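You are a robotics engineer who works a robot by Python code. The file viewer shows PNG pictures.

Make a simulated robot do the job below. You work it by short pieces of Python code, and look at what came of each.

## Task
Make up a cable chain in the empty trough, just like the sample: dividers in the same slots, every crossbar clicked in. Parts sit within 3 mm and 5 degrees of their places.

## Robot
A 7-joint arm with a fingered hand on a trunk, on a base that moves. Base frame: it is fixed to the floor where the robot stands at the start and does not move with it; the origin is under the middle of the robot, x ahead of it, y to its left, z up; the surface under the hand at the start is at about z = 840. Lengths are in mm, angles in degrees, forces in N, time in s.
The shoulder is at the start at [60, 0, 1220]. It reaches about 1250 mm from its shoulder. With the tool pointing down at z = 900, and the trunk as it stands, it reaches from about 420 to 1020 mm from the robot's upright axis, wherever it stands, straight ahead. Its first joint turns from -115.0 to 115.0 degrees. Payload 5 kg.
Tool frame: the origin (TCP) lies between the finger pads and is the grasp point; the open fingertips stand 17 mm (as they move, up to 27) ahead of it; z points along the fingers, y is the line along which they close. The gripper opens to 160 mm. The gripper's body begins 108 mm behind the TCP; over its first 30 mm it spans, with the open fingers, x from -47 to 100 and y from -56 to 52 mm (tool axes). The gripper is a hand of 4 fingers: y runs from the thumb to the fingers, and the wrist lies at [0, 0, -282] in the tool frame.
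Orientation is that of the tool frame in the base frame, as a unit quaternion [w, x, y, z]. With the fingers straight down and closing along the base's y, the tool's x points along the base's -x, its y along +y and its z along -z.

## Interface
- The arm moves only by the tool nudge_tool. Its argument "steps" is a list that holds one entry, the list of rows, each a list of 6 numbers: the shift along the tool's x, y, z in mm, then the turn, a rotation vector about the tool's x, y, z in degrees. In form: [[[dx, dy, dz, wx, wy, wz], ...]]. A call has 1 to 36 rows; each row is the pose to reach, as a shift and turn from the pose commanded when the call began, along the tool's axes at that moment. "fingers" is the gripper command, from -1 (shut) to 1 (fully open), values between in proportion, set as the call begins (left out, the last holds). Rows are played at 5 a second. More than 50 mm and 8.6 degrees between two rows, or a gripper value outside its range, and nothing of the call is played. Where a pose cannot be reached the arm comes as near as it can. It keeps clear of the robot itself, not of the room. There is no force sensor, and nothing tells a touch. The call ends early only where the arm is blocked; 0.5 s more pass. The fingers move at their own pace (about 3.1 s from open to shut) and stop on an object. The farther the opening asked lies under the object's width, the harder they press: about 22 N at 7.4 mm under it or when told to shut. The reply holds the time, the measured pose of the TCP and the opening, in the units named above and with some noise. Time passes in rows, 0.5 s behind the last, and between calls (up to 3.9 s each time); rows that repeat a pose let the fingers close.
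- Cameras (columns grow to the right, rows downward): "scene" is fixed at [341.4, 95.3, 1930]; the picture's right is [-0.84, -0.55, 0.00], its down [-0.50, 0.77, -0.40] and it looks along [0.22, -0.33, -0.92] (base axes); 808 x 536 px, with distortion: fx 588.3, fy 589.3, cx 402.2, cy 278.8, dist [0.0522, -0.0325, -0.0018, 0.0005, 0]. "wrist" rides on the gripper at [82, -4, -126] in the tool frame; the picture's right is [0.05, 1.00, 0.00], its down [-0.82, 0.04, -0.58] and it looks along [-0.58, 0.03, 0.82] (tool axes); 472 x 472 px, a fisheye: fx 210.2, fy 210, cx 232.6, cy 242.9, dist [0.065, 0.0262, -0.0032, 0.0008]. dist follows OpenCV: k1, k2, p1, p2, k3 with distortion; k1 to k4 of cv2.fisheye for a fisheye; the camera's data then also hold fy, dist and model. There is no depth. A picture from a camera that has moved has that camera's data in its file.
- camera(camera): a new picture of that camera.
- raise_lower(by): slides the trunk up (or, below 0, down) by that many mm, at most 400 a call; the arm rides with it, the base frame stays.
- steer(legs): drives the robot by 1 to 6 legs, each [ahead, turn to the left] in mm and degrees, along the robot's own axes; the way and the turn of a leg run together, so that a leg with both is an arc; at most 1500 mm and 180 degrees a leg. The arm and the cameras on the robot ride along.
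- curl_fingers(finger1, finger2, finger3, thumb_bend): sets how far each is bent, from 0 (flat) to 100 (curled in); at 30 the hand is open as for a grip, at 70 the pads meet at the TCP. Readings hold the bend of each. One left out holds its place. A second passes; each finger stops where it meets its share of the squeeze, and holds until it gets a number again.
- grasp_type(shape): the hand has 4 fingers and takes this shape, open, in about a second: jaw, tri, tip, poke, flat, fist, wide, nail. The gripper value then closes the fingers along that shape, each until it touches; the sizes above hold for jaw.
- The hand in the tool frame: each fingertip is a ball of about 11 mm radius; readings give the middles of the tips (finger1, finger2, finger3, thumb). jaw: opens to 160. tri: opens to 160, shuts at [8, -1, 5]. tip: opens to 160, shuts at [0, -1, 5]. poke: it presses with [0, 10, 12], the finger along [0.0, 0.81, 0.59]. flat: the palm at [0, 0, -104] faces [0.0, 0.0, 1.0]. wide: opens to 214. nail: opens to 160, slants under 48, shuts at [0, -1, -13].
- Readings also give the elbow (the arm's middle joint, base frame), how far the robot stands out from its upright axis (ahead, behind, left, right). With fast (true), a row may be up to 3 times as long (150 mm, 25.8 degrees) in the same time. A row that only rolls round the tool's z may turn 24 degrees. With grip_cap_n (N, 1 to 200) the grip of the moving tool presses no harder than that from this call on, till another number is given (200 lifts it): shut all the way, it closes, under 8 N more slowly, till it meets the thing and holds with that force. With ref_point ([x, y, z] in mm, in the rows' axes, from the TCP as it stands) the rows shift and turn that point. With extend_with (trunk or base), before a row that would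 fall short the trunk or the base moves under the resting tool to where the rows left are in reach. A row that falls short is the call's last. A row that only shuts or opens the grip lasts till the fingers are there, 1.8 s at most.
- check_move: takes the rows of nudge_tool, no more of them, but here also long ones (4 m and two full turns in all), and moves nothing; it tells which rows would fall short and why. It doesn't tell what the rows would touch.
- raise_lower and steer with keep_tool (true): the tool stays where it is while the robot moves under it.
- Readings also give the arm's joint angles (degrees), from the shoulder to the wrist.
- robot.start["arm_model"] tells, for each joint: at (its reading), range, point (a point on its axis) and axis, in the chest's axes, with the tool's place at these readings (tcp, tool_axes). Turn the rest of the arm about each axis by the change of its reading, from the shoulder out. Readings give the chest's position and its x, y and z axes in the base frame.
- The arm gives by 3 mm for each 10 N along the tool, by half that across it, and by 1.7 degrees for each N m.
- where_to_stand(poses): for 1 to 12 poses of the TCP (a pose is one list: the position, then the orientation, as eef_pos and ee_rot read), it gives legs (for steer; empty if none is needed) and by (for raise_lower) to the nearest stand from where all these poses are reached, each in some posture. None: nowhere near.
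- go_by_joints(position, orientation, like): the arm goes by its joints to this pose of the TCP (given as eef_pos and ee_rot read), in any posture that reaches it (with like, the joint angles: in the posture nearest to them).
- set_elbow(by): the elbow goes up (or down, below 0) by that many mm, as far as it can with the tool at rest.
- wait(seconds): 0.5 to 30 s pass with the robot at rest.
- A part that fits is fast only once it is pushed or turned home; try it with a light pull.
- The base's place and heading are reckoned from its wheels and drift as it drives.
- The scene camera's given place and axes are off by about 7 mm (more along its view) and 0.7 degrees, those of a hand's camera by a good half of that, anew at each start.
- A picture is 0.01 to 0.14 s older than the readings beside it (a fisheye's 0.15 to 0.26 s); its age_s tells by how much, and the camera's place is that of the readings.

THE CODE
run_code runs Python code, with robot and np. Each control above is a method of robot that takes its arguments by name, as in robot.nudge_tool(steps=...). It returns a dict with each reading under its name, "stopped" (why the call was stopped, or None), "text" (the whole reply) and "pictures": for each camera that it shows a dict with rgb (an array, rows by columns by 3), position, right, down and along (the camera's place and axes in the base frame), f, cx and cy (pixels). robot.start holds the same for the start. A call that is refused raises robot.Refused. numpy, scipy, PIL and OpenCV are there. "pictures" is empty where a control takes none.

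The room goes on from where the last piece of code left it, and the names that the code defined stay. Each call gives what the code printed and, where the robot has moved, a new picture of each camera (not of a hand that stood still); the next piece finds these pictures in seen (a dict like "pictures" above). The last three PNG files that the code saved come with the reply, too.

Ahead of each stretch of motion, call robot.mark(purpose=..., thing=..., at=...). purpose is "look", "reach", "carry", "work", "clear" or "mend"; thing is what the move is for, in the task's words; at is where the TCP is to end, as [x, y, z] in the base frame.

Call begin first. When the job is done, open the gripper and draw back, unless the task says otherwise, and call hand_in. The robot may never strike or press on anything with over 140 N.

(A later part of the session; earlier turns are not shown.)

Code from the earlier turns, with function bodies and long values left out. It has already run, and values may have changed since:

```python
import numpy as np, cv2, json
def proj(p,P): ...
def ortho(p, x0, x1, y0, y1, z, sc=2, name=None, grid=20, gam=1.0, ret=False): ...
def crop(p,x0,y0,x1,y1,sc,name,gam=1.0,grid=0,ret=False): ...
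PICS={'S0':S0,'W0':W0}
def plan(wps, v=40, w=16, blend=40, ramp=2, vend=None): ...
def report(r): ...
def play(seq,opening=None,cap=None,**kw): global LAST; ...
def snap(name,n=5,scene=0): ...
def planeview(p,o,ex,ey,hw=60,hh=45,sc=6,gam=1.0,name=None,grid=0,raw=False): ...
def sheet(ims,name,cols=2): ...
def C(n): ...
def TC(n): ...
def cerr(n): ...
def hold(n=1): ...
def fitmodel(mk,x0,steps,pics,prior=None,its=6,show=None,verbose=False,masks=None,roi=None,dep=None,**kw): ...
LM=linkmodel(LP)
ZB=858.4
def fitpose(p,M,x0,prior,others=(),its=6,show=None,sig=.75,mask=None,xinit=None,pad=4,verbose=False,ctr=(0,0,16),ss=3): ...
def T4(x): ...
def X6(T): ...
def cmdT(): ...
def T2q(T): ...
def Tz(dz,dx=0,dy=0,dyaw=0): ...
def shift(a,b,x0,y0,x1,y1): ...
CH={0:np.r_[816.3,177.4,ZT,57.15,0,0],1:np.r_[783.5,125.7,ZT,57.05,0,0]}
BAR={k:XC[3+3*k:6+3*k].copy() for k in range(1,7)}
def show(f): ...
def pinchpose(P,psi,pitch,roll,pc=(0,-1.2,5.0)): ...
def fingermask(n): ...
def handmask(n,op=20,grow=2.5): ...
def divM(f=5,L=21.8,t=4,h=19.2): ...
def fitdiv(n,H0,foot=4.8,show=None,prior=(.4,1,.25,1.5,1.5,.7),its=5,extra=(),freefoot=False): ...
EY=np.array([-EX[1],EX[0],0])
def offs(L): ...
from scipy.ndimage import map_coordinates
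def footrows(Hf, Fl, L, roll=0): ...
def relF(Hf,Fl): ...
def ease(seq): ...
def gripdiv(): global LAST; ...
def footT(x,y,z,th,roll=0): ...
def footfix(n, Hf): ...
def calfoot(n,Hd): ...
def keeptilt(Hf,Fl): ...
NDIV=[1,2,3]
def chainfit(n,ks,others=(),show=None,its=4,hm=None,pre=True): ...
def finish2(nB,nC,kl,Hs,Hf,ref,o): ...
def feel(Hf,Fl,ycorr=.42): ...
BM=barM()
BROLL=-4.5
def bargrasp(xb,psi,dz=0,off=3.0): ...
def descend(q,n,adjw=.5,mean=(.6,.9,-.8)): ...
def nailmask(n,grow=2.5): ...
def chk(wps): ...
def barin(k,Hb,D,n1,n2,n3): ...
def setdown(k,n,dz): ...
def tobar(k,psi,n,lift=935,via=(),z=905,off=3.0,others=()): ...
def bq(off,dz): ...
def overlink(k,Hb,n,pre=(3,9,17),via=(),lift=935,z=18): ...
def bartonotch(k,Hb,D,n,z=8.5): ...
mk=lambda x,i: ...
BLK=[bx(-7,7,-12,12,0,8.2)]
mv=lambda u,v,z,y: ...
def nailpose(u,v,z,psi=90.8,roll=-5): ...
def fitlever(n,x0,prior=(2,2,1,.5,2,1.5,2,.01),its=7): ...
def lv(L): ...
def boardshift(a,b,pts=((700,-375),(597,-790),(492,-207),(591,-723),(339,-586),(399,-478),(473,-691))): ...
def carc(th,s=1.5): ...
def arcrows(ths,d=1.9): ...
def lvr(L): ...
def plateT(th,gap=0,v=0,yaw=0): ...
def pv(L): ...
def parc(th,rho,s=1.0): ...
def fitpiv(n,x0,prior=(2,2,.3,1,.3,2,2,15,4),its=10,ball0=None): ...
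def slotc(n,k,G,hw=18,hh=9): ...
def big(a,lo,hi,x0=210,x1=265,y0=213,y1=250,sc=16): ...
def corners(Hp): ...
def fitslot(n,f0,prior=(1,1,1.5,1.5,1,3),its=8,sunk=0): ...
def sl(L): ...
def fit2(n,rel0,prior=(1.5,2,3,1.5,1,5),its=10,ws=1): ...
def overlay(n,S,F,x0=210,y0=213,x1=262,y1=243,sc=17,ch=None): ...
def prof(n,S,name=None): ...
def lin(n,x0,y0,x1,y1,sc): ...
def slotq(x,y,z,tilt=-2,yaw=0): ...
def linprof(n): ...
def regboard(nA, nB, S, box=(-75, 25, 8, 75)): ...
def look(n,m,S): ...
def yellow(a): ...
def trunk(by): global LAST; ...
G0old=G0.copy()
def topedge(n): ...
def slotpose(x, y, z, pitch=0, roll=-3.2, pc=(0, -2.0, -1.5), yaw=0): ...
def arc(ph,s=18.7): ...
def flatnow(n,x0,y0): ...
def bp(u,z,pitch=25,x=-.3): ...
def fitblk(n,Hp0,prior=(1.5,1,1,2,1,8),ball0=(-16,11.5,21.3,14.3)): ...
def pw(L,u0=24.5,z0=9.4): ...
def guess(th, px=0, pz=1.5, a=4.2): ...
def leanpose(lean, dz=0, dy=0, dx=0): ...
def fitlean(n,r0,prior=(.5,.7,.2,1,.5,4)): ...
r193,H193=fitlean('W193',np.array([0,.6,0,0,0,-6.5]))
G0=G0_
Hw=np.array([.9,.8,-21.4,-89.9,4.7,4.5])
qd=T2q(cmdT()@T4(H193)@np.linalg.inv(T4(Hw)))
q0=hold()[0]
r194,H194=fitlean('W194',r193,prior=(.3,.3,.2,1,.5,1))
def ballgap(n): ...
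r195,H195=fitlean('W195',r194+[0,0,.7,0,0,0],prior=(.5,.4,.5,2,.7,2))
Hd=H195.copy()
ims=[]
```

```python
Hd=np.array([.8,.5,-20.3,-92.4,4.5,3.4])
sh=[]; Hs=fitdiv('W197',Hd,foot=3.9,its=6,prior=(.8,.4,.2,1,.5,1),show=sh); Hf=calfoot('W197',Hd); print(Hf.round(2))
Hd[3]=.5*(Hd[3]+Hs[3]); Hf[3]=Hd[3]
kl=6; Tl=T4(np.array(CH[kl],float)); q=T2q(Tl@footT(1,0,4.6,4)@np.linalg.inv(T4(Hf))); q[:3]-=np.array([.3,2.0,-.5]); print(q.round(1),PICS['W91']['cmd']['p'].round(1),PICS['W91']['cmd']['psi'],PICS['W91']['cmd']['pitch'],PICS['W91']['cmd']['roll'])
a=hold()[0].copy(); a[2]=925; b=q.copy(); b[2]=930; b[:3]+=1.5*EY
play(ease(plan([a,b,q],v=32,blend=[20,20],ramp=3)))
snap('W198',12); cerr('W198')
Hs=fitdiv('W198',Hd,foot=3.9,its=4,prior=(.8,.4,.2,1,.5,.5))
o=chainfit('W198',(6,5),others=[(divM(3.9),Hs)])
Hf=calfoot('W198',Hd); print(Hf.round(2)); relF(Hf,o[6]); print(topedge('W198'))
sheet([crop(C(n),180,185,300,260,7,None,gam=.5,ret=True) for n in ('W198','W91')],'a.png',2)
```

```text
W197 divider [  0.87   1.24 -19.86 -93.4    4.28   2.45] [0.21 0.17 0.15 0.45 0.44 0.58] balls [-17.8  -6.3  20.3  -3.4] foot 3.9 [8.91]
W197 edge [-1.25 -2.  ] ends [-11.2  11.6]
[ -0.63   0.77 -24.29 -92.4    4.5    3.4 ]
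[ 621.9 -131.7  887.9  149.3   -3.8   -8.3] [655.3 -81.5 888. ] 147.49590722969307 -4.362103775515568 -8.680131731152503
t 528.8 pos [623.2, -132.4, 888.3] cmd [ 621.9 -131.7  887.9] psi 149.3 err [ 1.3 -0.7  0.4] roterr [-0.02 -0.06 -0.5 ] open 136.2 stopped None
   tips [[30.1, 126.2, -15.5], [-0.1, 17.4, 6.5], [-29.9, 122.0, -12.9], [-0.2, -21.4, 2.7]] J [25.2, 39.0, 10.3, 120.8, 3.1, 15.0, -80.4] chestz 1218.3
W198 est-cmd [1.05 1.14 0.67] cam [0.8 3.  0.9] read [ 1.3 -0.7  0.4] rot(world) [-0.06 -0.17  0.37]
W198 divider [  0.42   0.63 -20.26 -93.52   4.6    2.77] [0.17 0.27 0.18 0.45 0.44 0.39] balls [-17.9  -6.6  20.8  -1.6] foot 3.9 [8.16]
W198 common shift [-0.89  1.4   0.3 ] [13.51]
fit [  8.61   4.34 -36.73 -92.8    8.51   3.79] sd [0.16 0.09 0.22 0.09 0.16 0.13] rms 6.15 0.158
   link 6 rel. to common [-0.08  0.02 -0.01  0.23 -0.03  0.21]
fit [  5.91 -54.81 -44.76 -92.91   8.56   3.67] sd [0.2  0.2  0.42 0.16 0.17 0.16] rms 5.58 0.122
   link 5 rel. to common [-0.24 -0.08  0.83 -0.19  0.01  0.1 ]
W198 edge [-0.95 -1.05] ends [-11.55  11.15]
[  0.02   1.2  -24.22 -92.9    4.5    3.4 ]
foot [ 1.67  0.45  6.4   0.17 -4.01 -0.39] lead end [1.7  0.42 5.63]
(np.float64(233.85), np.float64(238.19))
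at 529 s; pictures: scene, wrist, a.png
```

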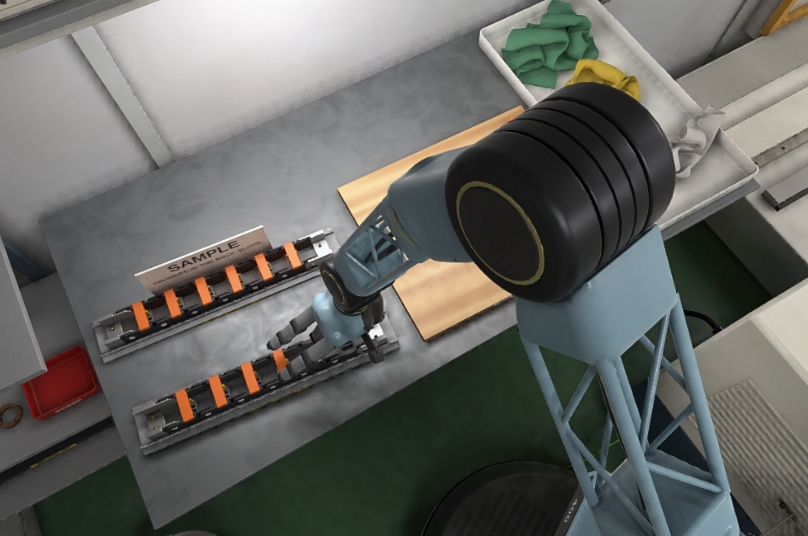

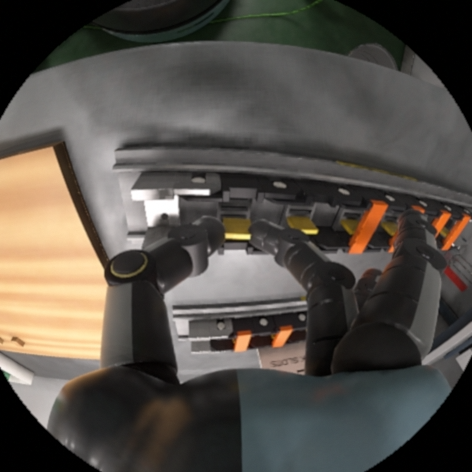

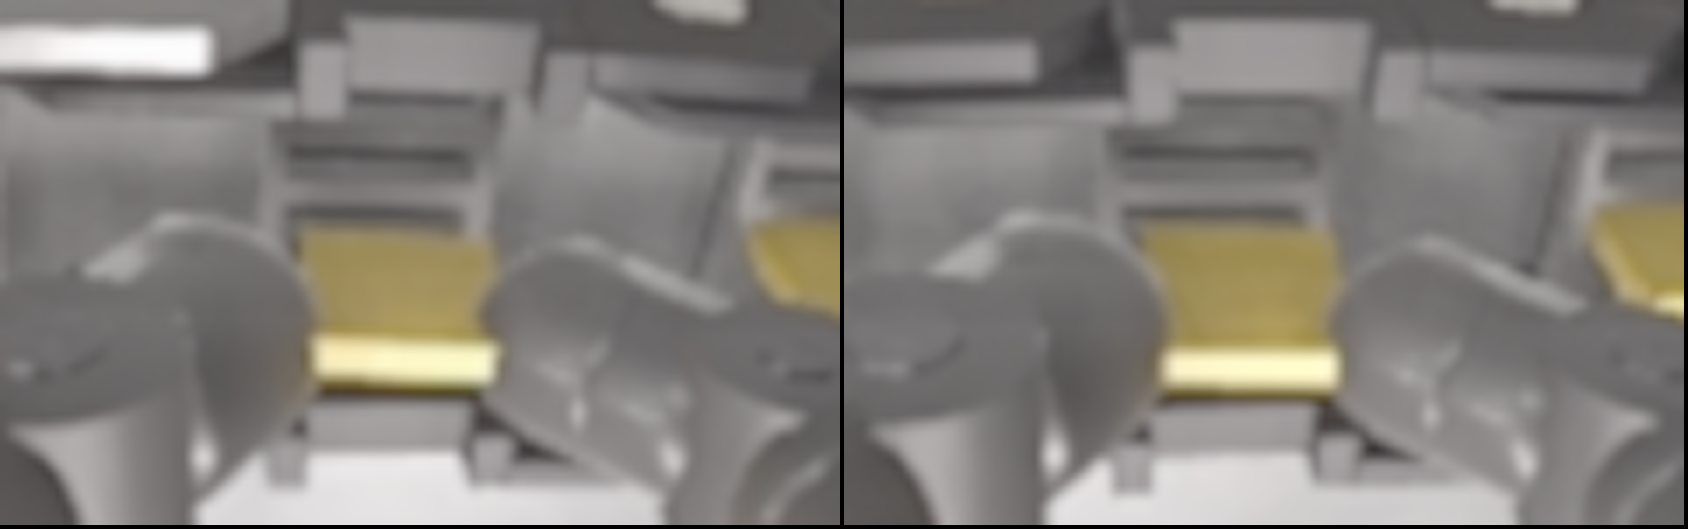

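```python
feel(Hf,o[6])
snap('W199',10)
o2=chainfit('W199',(6,),others=[(divM(3.9),Hs)]); s=shift(PICS['W198'],PICS['W199'],222,230,256,246); print('slip',s)
D=relF(Hf,o2[6]); print(topedge('W199'))
sheet([crop(C(n),180,185,300,260,7,None,gam=.5,ret=True) for n in ('W199','W92')],'a.png',2)
```

```text
foot [ 1.67  0.45  6.4   0.17 -4.01 -0.39] lead end [1.7  0.42 5.63]
t 531.1 pos [621.5, -132.2, 879.8] cmd [ 622.1 -133.   880.1] psi 149.3 err [-0.6  0.8 -0.3] roterr [ 0.08 -0.25  0.21] open 136.2 stopped None
   tips [[30.1, 126.2, -15.5], [-0.1, 17.4, 6.5], [-29.9, 122.0, -12.9], [-0.2, -21.4, 2.7]] J [25.2, 39.9, 10.1, 120.7, 3.1, 14.1, -80.1] chestz 1218.3
W199 common shift [-0.15  1.57  0.44] [12.6]
fit [  8.31   1.82 -28.41 -91.87   8.49   4.  ] sd [0.17 0.08 0.21 0.09 0.15 0.13] rms 6.88 0.178
   link 6 rel. to common [-0.03  0.03 -0.01  0.52  0.08  0.24]
slip [-0.05  0.13]
foot [ 0.26  0.05 -2.2  -0.75 -4.05 -0.46] lead end [ 0.28  0.2  -2.97]
(np.float64(233.87), np.float64(238.29))
at 531 s; pictures: scene, wrist, a.png
```

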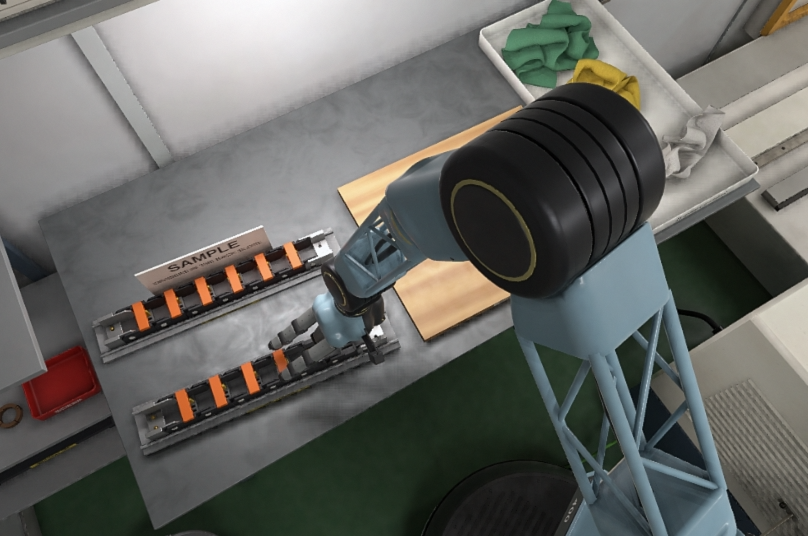

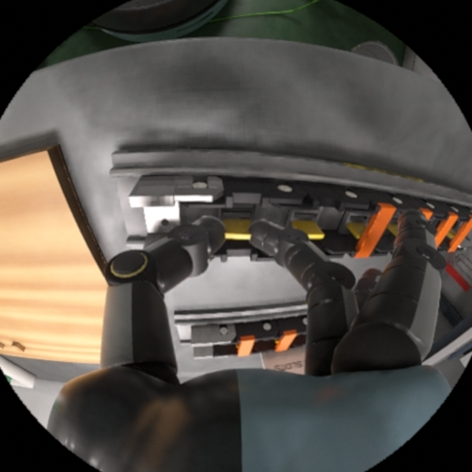

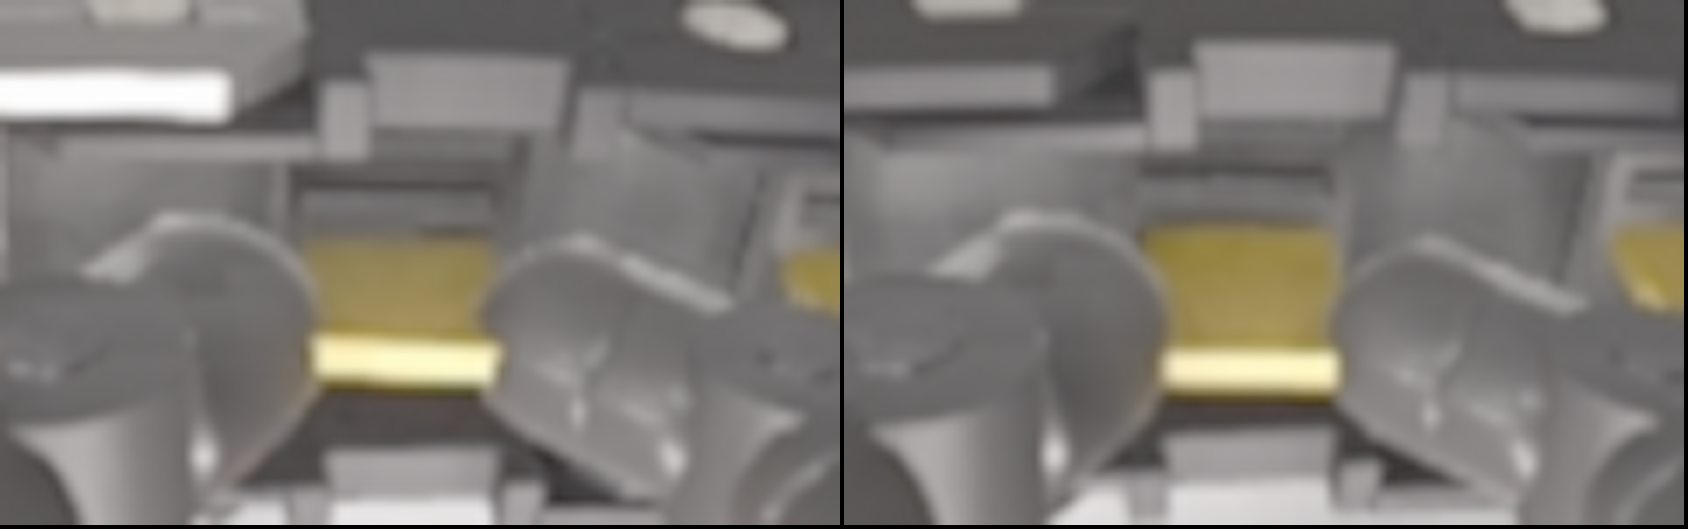

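```python
o3=finish2('W200','W201',6,Hs,Hf,'W198',o2); print(NDIV)
```

```text
foot [ 0.26  0.05 -2.2  -0.75 -4.05 -0.46] lead end [ 0.28  0.2  -2.97]
t 532.5 pos [624.3, -130.8, 877.2] cmd [ 622.7 -131.6  875.7] psi 149.3 err [1.6 0.8 1.5] roterr [-0.01 -0.32  0.01] open 135.9 stopped None
   tips [[30.1, 126.2, -15.5], [-0.4, 17.5, 6.2], [-29.9, 122.0, -12.9], [-0.2, -21.4, 2.7]] J [18.0, 39.9, 4.1, 119.8, 1.7, 15.4, -76.1] chestz 1218.4
W200 common shift [-1.6   1.42 -0.41] [10.94]
fit [  7.85   1.39 -25.92 -91.65   4.37   3.89] sd [0.17 0.1  0.2  0.09 0.16 0.12] rms 7.59 0.18
   link 6 rel. to common [ 0.22  0.34  0.03  0.99 -0.    0.04]
foot [ 0.28  0.31 -4.79 -1.25  0.05 -0.4 ] lead end [ 0.28  0.55 -4.78]
slip [0.33 0.62]
t 533.7 pos [622.9, -130.8, 875.9] cmd [ 622.7 -131.6  875.7] psi 149.3 err [0.2 0.8 0.2] roterr [-0.01 -0.31 -0.02] open 139.1 stopped None
   tips [[30.1, 126.2, -15.5], [-0.3, 25.5, 5.0], [-29.9, 122.0, -12.9], [-0.3, -24.2, 3.1]] J [18.0, 40.1, 4.1, 119.8, 1.7, 15.3, -76.2] chestz 1218.3
   bend [1.0, 63.0, 3.0, 63.0]
[1, 2, 3, 4, 5, 6]
at 534 s; pictures: scene, wrist, a.png
```

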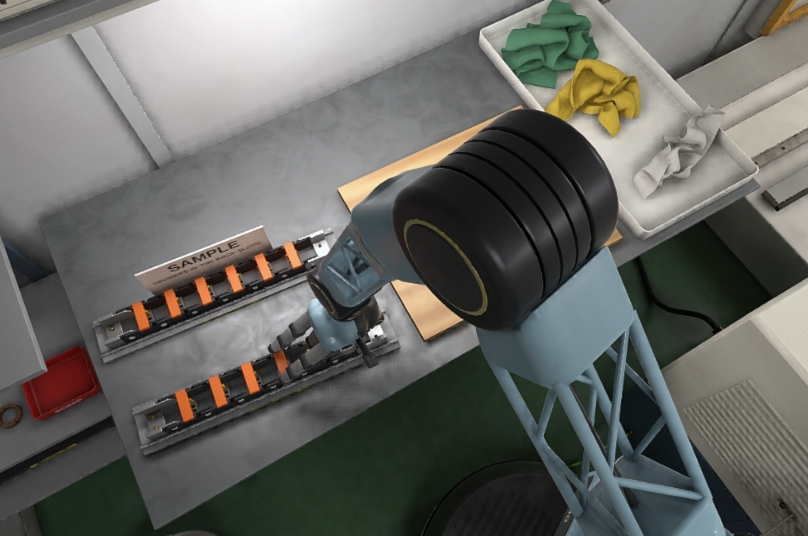

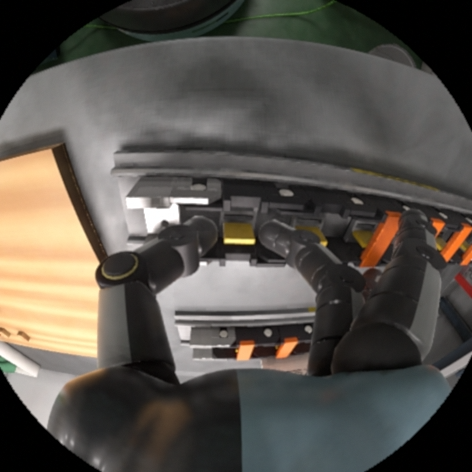

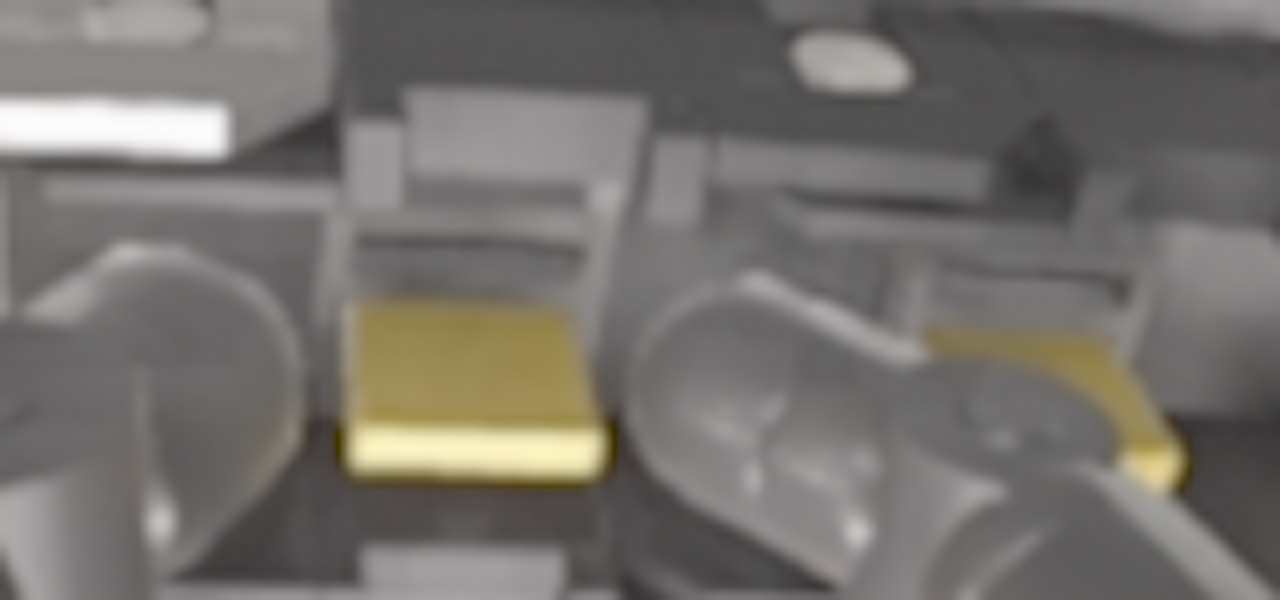

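```python
def divrel(n,k):
    o=chainfit(n,(k,)); F=T4(o[k]); m=handmask(n,14,1) if False else nailmask(n,0)
    x,sd,rms=fitmodel(lambda x,i:[(LM,o[k]),(divM(0),X6(F@T4(x)))],np.array([0,-8,7.04,0,0,0.]),[.3,.3,.4,1,1,1.5],[TC(n)],prior=[.5,.4,1,1.5,.5,3],its=8,sig=.75,masks=[fingermask(n)],roi=lambda x,i:[(divM(0),X6(F@T4(x)))])
    print(n,'divider in link',x.round(2),'top',(T4(x)@[0,0,19.2,1])[:3].round(2),rms)
for n,k in (('W201',6),('W94',5),('W87',4)): divrel(n,k)
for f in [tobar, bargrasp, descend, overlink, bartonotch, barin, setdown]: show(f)
print(BAR)
```

```text
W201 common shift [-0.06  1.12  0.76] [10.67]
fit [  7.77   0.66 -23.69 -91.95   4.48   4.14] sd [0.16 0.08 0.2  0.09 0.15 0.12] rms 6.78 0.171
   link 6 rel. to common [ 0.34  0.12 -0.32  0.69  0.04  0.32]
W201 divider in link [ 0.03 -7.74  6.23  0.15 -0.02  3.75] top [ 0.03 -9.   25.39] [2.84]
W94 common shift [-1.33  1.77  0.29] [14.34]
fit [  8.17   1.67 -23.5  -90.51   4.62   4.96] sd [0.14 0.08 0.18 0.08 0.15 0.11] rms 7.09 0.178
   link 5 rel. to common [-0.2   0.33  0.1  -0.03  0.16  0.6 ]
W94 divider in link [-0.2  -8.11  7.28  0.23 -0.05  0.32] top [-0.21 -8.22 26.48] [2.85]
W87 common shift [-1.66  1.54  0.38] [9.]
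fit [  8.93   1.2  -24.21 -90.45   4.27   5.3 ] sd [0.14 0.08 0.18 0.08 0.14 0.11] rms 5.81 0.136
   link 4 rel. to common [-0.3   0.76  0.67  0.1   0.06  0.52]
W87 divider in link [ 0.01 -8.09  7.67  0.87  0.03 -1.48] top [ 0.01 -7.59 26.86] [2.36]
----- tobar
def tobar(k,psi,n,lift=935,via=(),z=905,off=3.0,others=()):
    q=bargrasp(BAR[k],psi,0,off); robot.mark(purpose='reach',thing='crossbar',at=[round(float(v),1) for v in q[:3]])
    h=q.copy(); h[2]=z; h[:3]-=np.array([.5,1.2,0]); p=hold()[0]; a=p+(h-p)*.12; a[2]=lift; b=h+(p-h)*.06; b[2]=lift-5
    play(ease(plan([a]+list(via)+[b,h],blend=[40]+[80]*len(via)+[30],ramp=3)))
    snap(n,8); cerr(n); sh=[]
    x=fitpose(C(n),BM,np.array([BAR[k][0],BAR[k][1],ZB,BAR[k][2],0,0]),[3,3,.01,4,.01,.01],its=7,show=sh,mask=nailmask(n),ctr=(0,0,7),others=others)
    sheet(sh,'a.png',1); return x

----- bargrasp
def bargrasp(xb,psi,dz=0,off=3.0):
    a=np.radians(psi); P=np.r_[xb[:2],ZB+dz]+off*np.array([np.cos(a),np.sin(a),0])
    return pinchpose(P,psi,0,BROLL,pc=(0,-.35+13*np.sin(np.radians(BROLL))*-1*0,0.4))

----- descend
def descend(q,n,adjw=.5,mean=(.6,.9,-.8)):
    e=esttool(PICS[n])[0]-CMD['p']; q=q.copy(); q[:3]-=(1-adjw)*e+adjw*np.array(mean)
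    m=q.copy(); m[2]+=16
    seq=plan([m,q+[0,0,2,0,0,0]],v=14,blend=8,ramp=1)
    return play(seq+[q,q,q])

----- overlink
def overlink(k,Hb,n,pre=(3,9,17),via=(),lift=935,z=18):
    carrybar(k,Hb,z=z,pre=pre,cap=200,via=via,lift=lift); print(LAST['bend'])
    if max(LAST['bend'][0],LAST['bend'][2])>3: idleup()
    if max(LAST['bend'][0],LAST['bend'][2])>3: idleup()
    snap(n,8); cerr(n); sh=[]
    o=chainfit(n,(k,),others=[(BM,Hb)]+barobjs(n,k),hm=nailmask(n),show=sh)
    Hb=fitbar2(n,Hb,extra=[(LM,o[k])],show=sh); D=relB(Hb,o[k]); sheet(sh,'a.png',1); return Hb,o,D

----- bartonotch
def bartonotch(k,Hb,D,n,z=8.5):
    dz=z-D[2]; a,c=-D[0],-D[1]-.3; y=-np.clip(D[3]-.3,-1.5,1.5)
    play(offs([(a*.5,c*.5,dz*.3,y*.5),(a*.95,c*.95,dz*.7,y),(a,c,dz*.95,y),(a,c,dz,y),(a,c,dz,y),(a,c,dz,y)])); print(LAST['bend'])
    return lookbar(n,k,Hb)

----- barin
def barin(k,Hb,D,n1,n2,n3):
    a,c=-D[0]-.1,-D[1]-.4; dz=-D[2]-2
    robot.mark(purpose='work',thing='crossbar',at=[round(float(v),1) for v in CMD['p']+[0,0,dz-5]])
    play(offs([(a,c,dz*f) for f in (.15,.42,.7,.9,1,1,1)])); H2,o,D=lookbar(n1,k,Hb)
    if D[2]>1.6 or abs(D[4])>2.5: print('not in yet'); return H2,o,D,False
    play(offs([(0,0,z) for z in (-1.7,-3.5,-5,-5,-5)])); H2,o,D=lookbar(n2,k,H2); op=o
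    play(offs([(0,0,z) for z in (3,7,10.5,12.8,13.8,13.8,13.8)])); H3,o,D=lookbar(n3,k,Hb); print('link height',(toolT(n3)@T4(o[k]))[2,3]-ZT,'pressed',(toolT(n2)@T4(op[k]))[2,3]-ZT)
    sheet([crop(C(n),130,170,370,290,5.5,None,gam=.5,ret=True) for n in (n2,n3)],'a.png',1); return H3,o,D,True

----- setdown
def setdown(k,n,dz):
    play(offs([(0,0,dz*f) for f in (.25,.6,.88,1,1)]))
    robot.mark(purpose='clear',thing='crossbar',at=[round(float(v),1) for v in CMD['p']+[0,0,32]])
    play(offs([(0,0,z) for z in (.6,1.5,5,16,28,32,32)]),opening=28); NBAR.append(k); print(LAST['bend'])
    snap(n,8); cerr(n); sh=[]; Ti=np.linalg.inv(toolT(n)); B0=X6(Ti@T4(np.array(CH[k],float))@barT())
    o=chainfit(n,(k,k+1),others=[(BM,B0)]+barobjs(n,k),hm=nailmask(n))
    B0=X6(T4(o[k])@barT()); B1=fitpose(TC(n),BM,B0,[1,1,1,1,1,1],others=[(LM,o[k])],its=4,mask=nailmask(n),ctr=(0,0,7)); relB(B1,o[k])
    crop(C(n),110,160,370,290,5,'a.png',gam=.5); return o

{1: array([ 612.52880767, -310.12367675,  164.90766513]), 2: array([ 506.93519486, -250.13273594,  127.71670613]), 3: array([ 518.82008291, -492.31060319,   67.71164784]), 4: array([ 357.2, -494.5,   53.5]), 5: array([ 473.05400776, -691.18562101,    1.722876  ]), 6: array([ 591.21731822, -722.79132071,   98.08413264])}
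at 534 s; pictures: none, as the robot has not moved
```

```python
ims=[ortho(C(n),400,700,-820,-540,ZB+4,sc=2.8,grid=20,gam=.7,ret=True) for n in ('SW192','S148','W189','W178')]
sheet(ims,'a.png',2)
print(BM if len(str(BM))<100 else [ (np.round(b['V'].min(0),1).tolist(),np.round(b['V'].max(0),1).tolist()) for b in BM]); print(BROLL)
```

```text
[([-27.8, -8.8, 4.3], [27.8, 8.8, 10.3]), ([-19.3, -5.5, 0.0], [-15.8, 5.5, 4.3]), ([15.8, -5.5, 0.0], [19.3, 5.5, 4.3])]
-4.5
at 534 s; pictures: a.png
```

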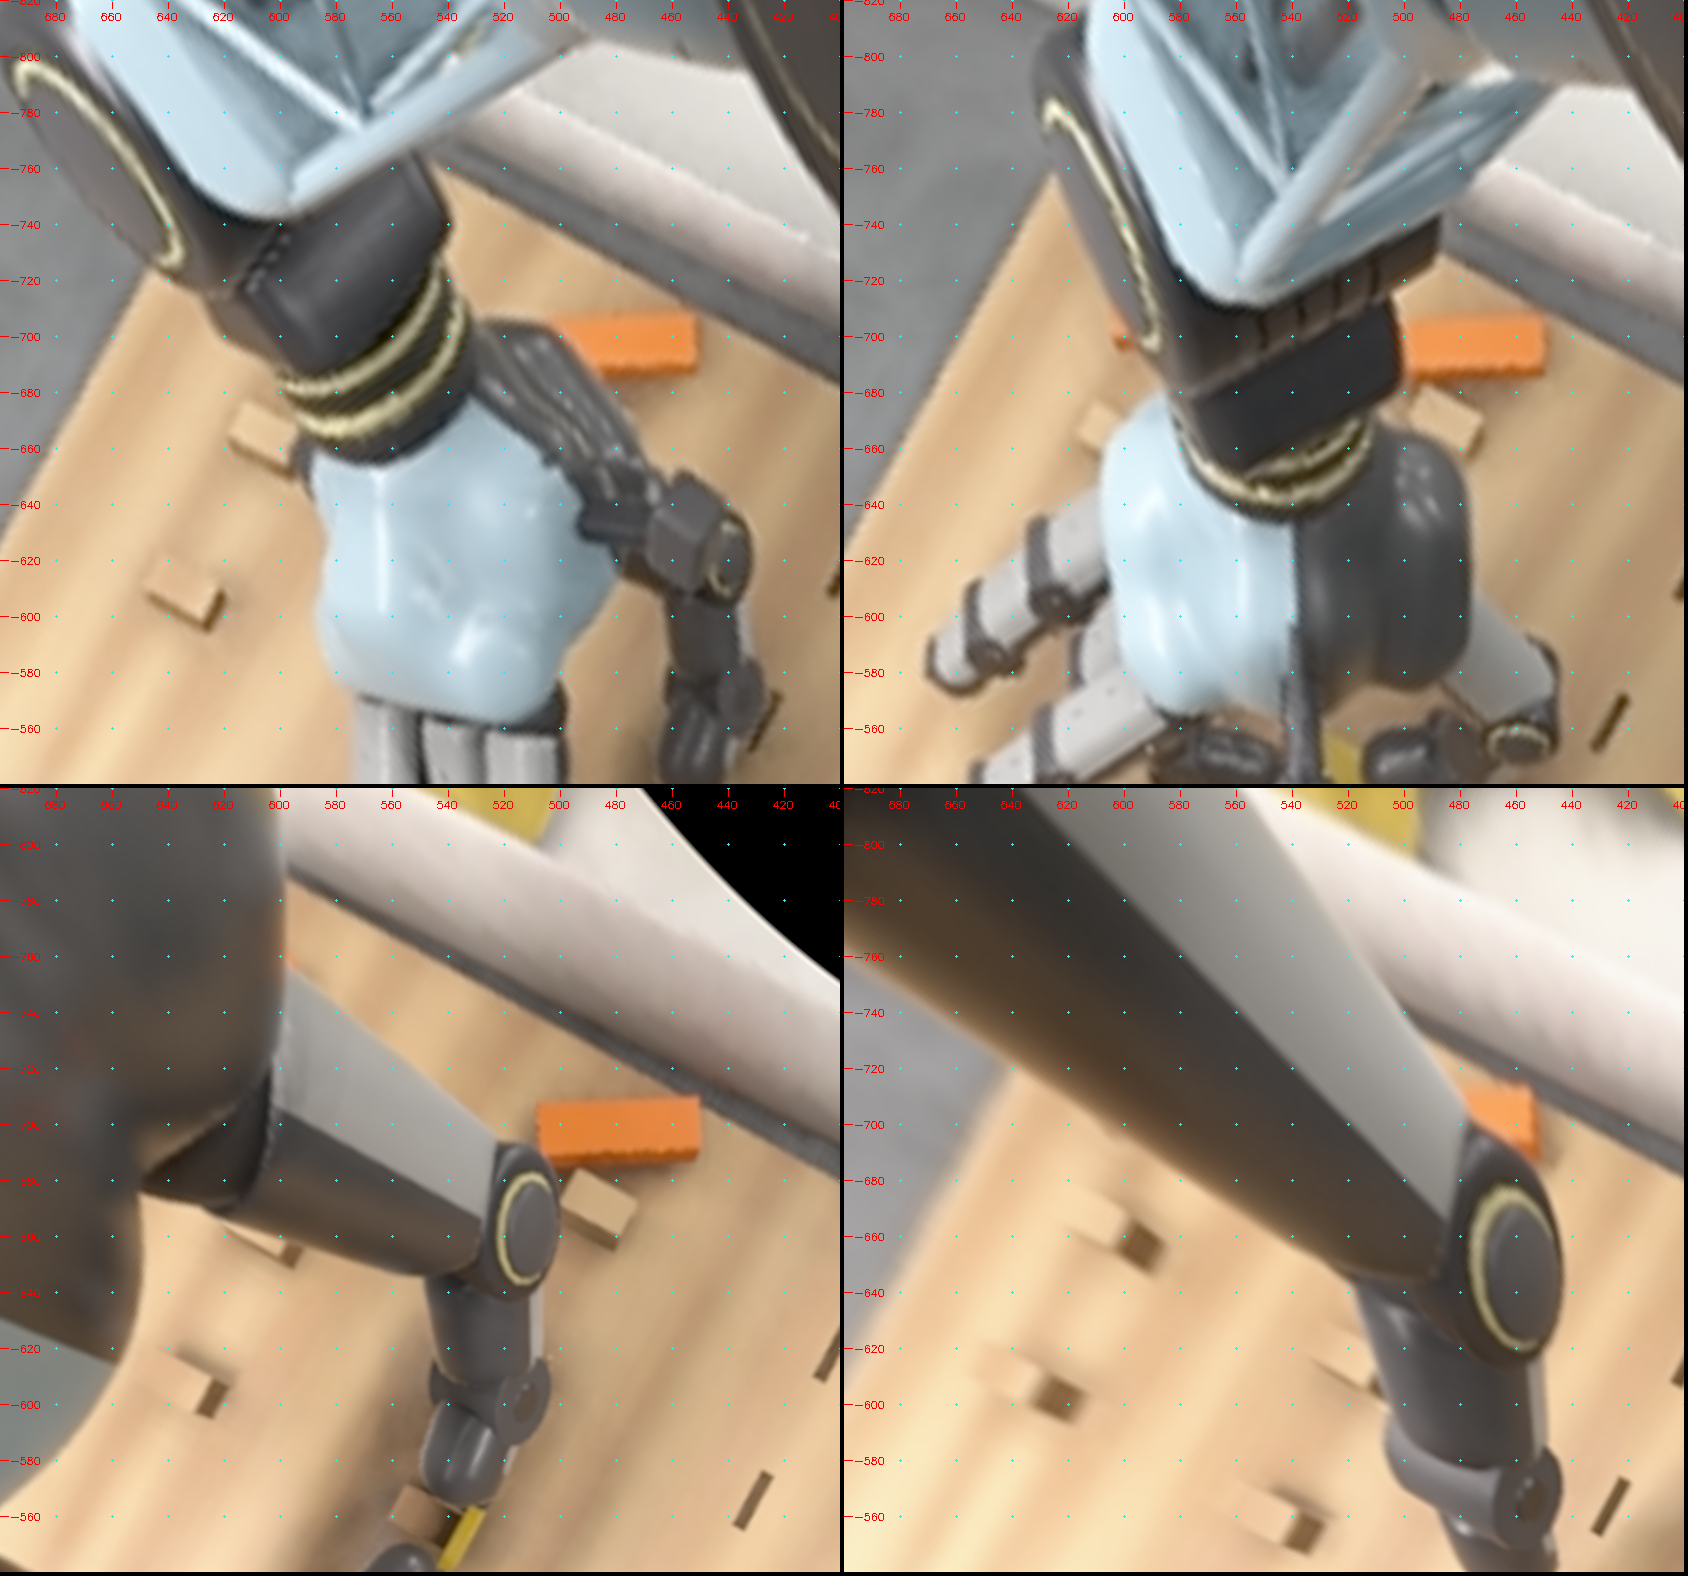

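```python
Gt=T4(G0)
def vplane(n,u,v0=-260,v1=-140,z0=-25,z1=60,sc=6):
    # picture of the vertical plane at board coordinate u
    return planeview(C(n),(Gt@[(v0+v1)/2,u,(z0+z1)/2,1])[:3],Gt[:3,0],np.array([0,0,1.]),(v1-v0)/2,(z1-z0)/2,sc,gam=.7,grid=10)
def vprofile(n,u0,u1,z):
    p=C(n); vs=np.arange(-260,-160,.25); us=np.arange(u0,u1,2.)
    P=np.stack(np.broadcast_arrays(vs[None],us[:,None],z,1.),-1)@Gt.T; uv=proj(p,P[...,:3]); Y=p['rgb']@[.299,.587,.114]
    return vs,map_coordinates(Y,[uv[...,1],uv[...,0]],order=3).mean(0)
import matplotlib; matplotlib.use('Agg'); import matplotlib.pyplot as plt
fig,ax=plt.subplots(figsize=(14,7))
for n,u0,u1 in (('SW192',-60,-20),('W189',-90,-50),('W187',-90,-50),('W190',-40,0),('W178',-60,-20),('W0b',-60,-20),('W73',-40,0),('W95',-20,20)):
    try: vs,g=vprofile(n,u0,u1,0.)
    except Exception as e: print(n,e); continue
    c=np.linalg.inv(Gt)@np.r_[C(n)['position'],1]; print(n,c[:3].round(1)); ax.plot(vs,g,label=n+' cam v %.0f z %.0f'%(c[0],c[2]))
ax.legend(); ax.grid(); ax.set_xticks(range(-260,-159,5)); fig.savefig('a.png',dpi=110)
crop(C('W73'),0,0,472,472,2,'b.png',gam=.7)
```

```text
Traceback (most recent call last):
  File "code287", line 9, in <module>
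    import matplotlib; matplotlib.use('Agg'); import matplotlib.pyplot as plt
    ^^^^^^^^^^^^^^^^^
ModuleNotFoundError: No module named 'matplotlib'
at 534 s; pictures: none, as the robot has not moved
```

```python
ims=[]
for n,u0,u1 in (('SW192',-60,-20),('W189',-90,-50),('W190',-40,0),('W178',-60,-20),('W0b',-60,-20),('W73',-40,0),('W95',-20,20),('W74',-20,20)):
    c=np.linalg.inv(Gt)@np.r_[C(n)['position'],1]
    im=planeview(C(n),(Gt@[-215,(u0+u1)/2,0,1])[:3],Gt[:3,0],Gt[:3,1],70,8,10,gam=.8,grid=0)
    for v in range(-280,-145,10): x=int((v+285)*10); cv2.line(im,(x,0),(x,12),(255,0,0),1); cv2.putText(im,str(v),(x-18,26),0,.4,(255,0,0),1)
    cv2.putText(im,'%s cam v %.0f z %.0f'%(n,c[0],c[2]),(10,150),0,.6,(0,0,255),2); ims.append(im)
sheet(ims,'a.png',1)
```

```text
at 534 s; pictures: a.png
```

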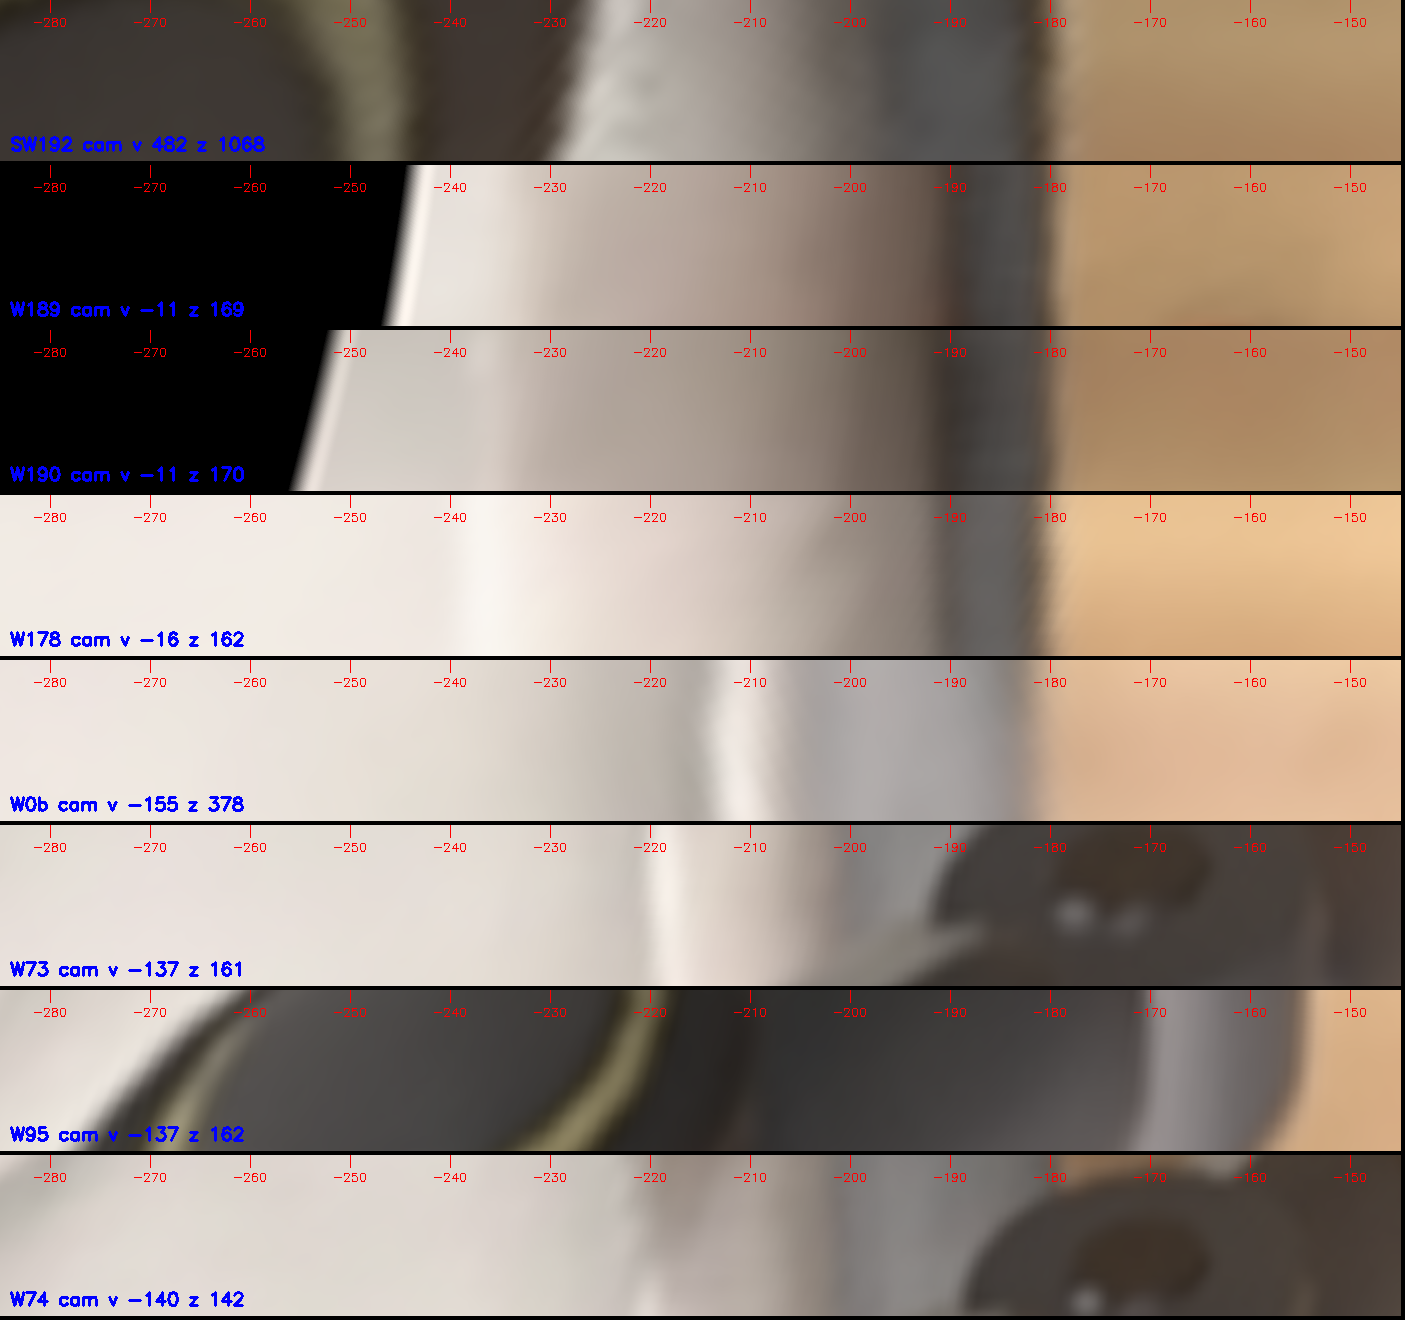

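```python
BLKS=[(v,u) for u in (-100.2,-200.2) for v in (0,-62,-124)]
Gi=np.linalg.inv(Gt)
def w2b(P): P=np.atleast_2d(P); return (np.c_[P[:,:2],np.full(len(P),ZB),np.ones(len(P))]@Gi.T)[:,:2]
def blkdist(Pb): return np.min([np.hypot(np.maximum(np.abs(Pb[:,0]-v)-7,0),np.maximum(np.abs(Pb[:,1]-u)-12,0)) for v,u in BLKS],0)
def handclear(x,y,psi,off=3):
    a=np.radians(psi); ex=np.array([np.cos(a),np.sin(a)]); ey=np.array([np.sin(a),-np.cos(a)]); c=np.array([x,y])+off*ex
    th=np.array([c+i*ex-j*ey for i in (-13,0,13) for j in np.arange(18,66,4)]); th2=np.array([c+i*ex-67*ey for i in (-13,13)])
    fi=np.array([c+j*ey for j in np.arange(22,40,3)]); idl=np.array([c+i*ex+j*ey for i in (-30,30) for j in (108,116,125)])
    return blkdist(w2b(th)).min(),blkdist(w2b(fi)).min()-10.5,blkdist(w2b(idl)).min()-10,w2b(th2)[:,0].min()+205.5
for k in (5,6):
    b=w2b(BAR[k][:2]); old=(np.linalg.inv(T4(G0old))@[*BAR[k][:2],ZB,1]); new=(Gt@old)[:2]; print(k,old[:2].round(1),new.round(1)); globals()['B%dN'%k]=np.r_[new,BAR[k][2]+.55]
res=[]
for d in range(25,70,5):
    for dirn in (-10,-5,0,5,10,15):
        for yaw in (-10,-5,0,5,10,15,20,25):
            x,y=B5N[:2]+d*np.array([np.cos(np.radians(dirn)),np.sin(np.radians(dirn))]); c=handclear(x,y,180+yaw); res.append((round(min(c),1),d,dirn,yaw,np.round(c,0).tolist()))
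res.sort(reverse=True)
for r in res[:14]: print(r)
for d in (30,35,40,45,50): print(d,[np.round(handclear(*(B5N[:2]+[d,d*.04]),180+yaw),0).tolist() for yaw in (2,8,14)])
for d in (0,10,15,20,25): a=np.radians(B6N[2]); print('bar6',d,np.round(handclear(*(B6N[:2]-d*np.array([np.cos(a),np.sin(a)])),B6N[2]),0))
```

```text
5 [-150. -107.] [ 480.3 -694.6]
6 [-120.2 -225.6] [ 598.8 -725. ]
(np.float64(8.4), 45, 0, -10, [29.0, 15.0, 8.0, 8.0])
(np.float64(8.2), 55, -5, 20, [8.0, 9.0, 9.0, 21.0])
(np.float64(8.1), 50, 15, 20, [8.0, 8.0, 8.0, 34.0])
(np.float64(8.0), 55, 0, -5, [17.0, 23.0, 8.0, 14.0])
(np.float64(7.8), 45, 5, -10, [28.0, 15.0, 8.0, 12.0])
(np.float64(7.6), 50, 10, 20, [9.0, 8.0, 8.0, 30.0])
(np.float64(6.6), 50, 5, 20, [10.0, 7.0, 10.0, 27.0])
(np.float64(6.4), 60, 15, -5, [16.0, 11.0, 6.0, 29.0])
(np.float64(6.3), 55, -10, 15, [12.0, 11.0, 6.0, 13.0])
(np.float64(6.3), 50, -5, -10, [24.0, 21.0, 6.0, 7.0])
(np.float64(6.2), 55, 0, 20, [6.0, 10.0, 6.0, 25.0])
(np.float64(6.0), 50, -10, 15, [17.0, 6.0, 8.0, 12.0])
(np.float64(5.9), 60, -10, -10, [17.0, 24.0, 6.0, 6.0])
(np.float64(5.9), 50, 15, -10, [23.0, 10.0, 6.0, 21.0])
30 [[32.0, -5.0, -4.0, 5.0], [33.0, -7.0, 4.0, 8.0], [33.0, -9.0, 10.0, 11.0]]
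35 [[32.0, 0.0, -6.0, 8.0], [32.0, -2.0, -1.0, 10.0], [28.0, -5.0, 11.0, 13.0]]
40 [[30.0, 5.0, -9.0, 10.0], [27.0, 3.0, -4.0, 13.0], [24.0, -0.0, 7.0, 16.0]]
45 [[25.0, 10.0, -10.0, 13.0], [22.0, 8.0, -7.0, 15.0], [19.0, 5.0, 2.0, 18.0]]
50 [[20.0, 15.0, -10.0, 15.0], [17.0, 12.0, -9.0, 18.0], [14.0, 9.0, -2.0, 21.0]]
bar6 0 [ 0. 21. 72. 37.]
bar6 10 [ 0. 25. 78. 29.]
bar6 15 [ 0. 28. 80. 25.]
bar6 20 [ 4. 31. 82. 21.]
bar6 25 [ 9. 34. 85. 17.]
at 534 s; pictures: none, as the robot has not moved
```

```python
BAR[5]=B5N.copy(); BAR[6]=B6N.copy()
def thumbpose(xy,yaw,s,z,psi):
    a=np.radians(yaw); P=np.r_[np.array(xy[:2])+s*np.array([np.cos(a),np.sin(a)]),ZB+z]
    return pinchpose(P,psi,0,BROLL,pc=(0,-23.5,-1.9))
h=thumbpose(BAR[6],BAR[6][2],-12,10.3+26,BAR[6][2]); h[:3]-=np.array([.5,1.2,0]); print(h.round(1))
t=thumbpose(BAR[6],BAR[6][2],-40,9,BAR[6][2]); chk([h,t])
p0=hold()[0]; up=p0.copy(); up[2]=930; up[4]=0
play(offs([(0,0,4),(0,0,14)])+[p0+(up-p0)*np.array([1,1,.6,1,.4,1]),p0+(up-p0)*np.array([1,1,.9,1,.9,1]),up])
LAST=robot.grasp_type(shape='nail'); report(LAST)
robot.mark(purpose='reach',thing='crossbar',at=[round(float(v),1) for v in h[:3]-[0,0,27]])
b=h+(up-h)*.06; b[2]=930
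play(ease(plan([b,h],blend=[30],ramp=3)),opening=28,cap=200)
snap('W202',10); cerr('W202'); sh=[]
def blkobjs(): return [(BLK,X6(Gt@Tz(.4,v,u))) for v,u in BLKS]
xb=fitpose(C('W202'),BM,np.array([BAR[6][0],BAR[6][1],ZB,BAR[6][2],0,0]),[3,3,.01,4,.01,.01],its=7,show=sh,mask=nailmask('W202'),ctr=(0,0,7),others=blkobjs()[4:])
sheet(sh,'a.png',1); ortho(C('W202'),530,680,-800,-660,ZB+8.2,sc=6,name='b.png',grid=10,gam=.8)
```

```text
[ 623.4 -734.6  894.6   98.6    0.    -4.5]
every row is in reach
fingertips at the last pose, as now bent (base frame): [[747.0, -712.0, 893.0], [655.0, -756.0, 864.0], [753.0, -772.0, 888.0], [605.0, -764.0, 862.0]]
t 535.3 pos [621.3, -132.2, 928.2] cmd [ 622.7 -131.6  930. ] psi 149.3 err [-1.4 -0.6 -1.8] roterr [ 0.03  0.1  -0.14] open 136.9 stopped None
   tips [[30.1, 126.2, -15.5], [0.2, 26.6, 5.9], [-29.9, 122.0, -12.9], [-0.2, -22.2, 3.0]] J [19.8, 35.5, 5.6, 117.6, 1.9, 26.0, -76.4] chestz 1218.3
t 536.2 pos [621.5, -132.2, 928.0] cmd [ 622.7 -131.6  930. ] psi 149.3 err [-1.2 -0.6 -2. ] roterr [ 0.14  0.07 -0.14] open 159.9 stopped None
   tips [[29.7, 124.8, -14.7], [0.8, 88.4, 7.3], [-30.3, 125.4, -15.2], [0.0, -89.9, 5.4]] J [19.8, 35.5, 5.6, 117.6, 1.9, 26.0, -76.4] chestz 1218.3
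t 540.8 pos [623.7, -732.0, 893.3] cmd [ 623.4 -734.6  894.6] psi 98.6 err [ 0.3  2.6 -1.3] roterr [-0.21 -0.03 -0.05] open 28.6 stopped None
   tips [[29.7, 124.8, -14.7], [-0.8, 24.5, -11.6], [-29.9, 123.4, -13.1], [0.1, -27.1, -12.9]] J [51.3, 70.1, -6.1, 47.4, 11.4, 60.8, -67.4] chestz 1216.7
W202 est-cmd [ 0.92  2.8  -1.87] cam [ 1.5  3.  -2.4] read [ 0.3  2.6 -1.3] rot(world) [-0.03 -0.21  0.02]
fit [ 597.4  -725.46  858.4    95.62    0.      0.  ] sd [0.08 0.28 0.01 0.25 0.01 0.01] rms 4.41 0.086
at 541 s; pictures: scene, wrist, a.png, b.png
```

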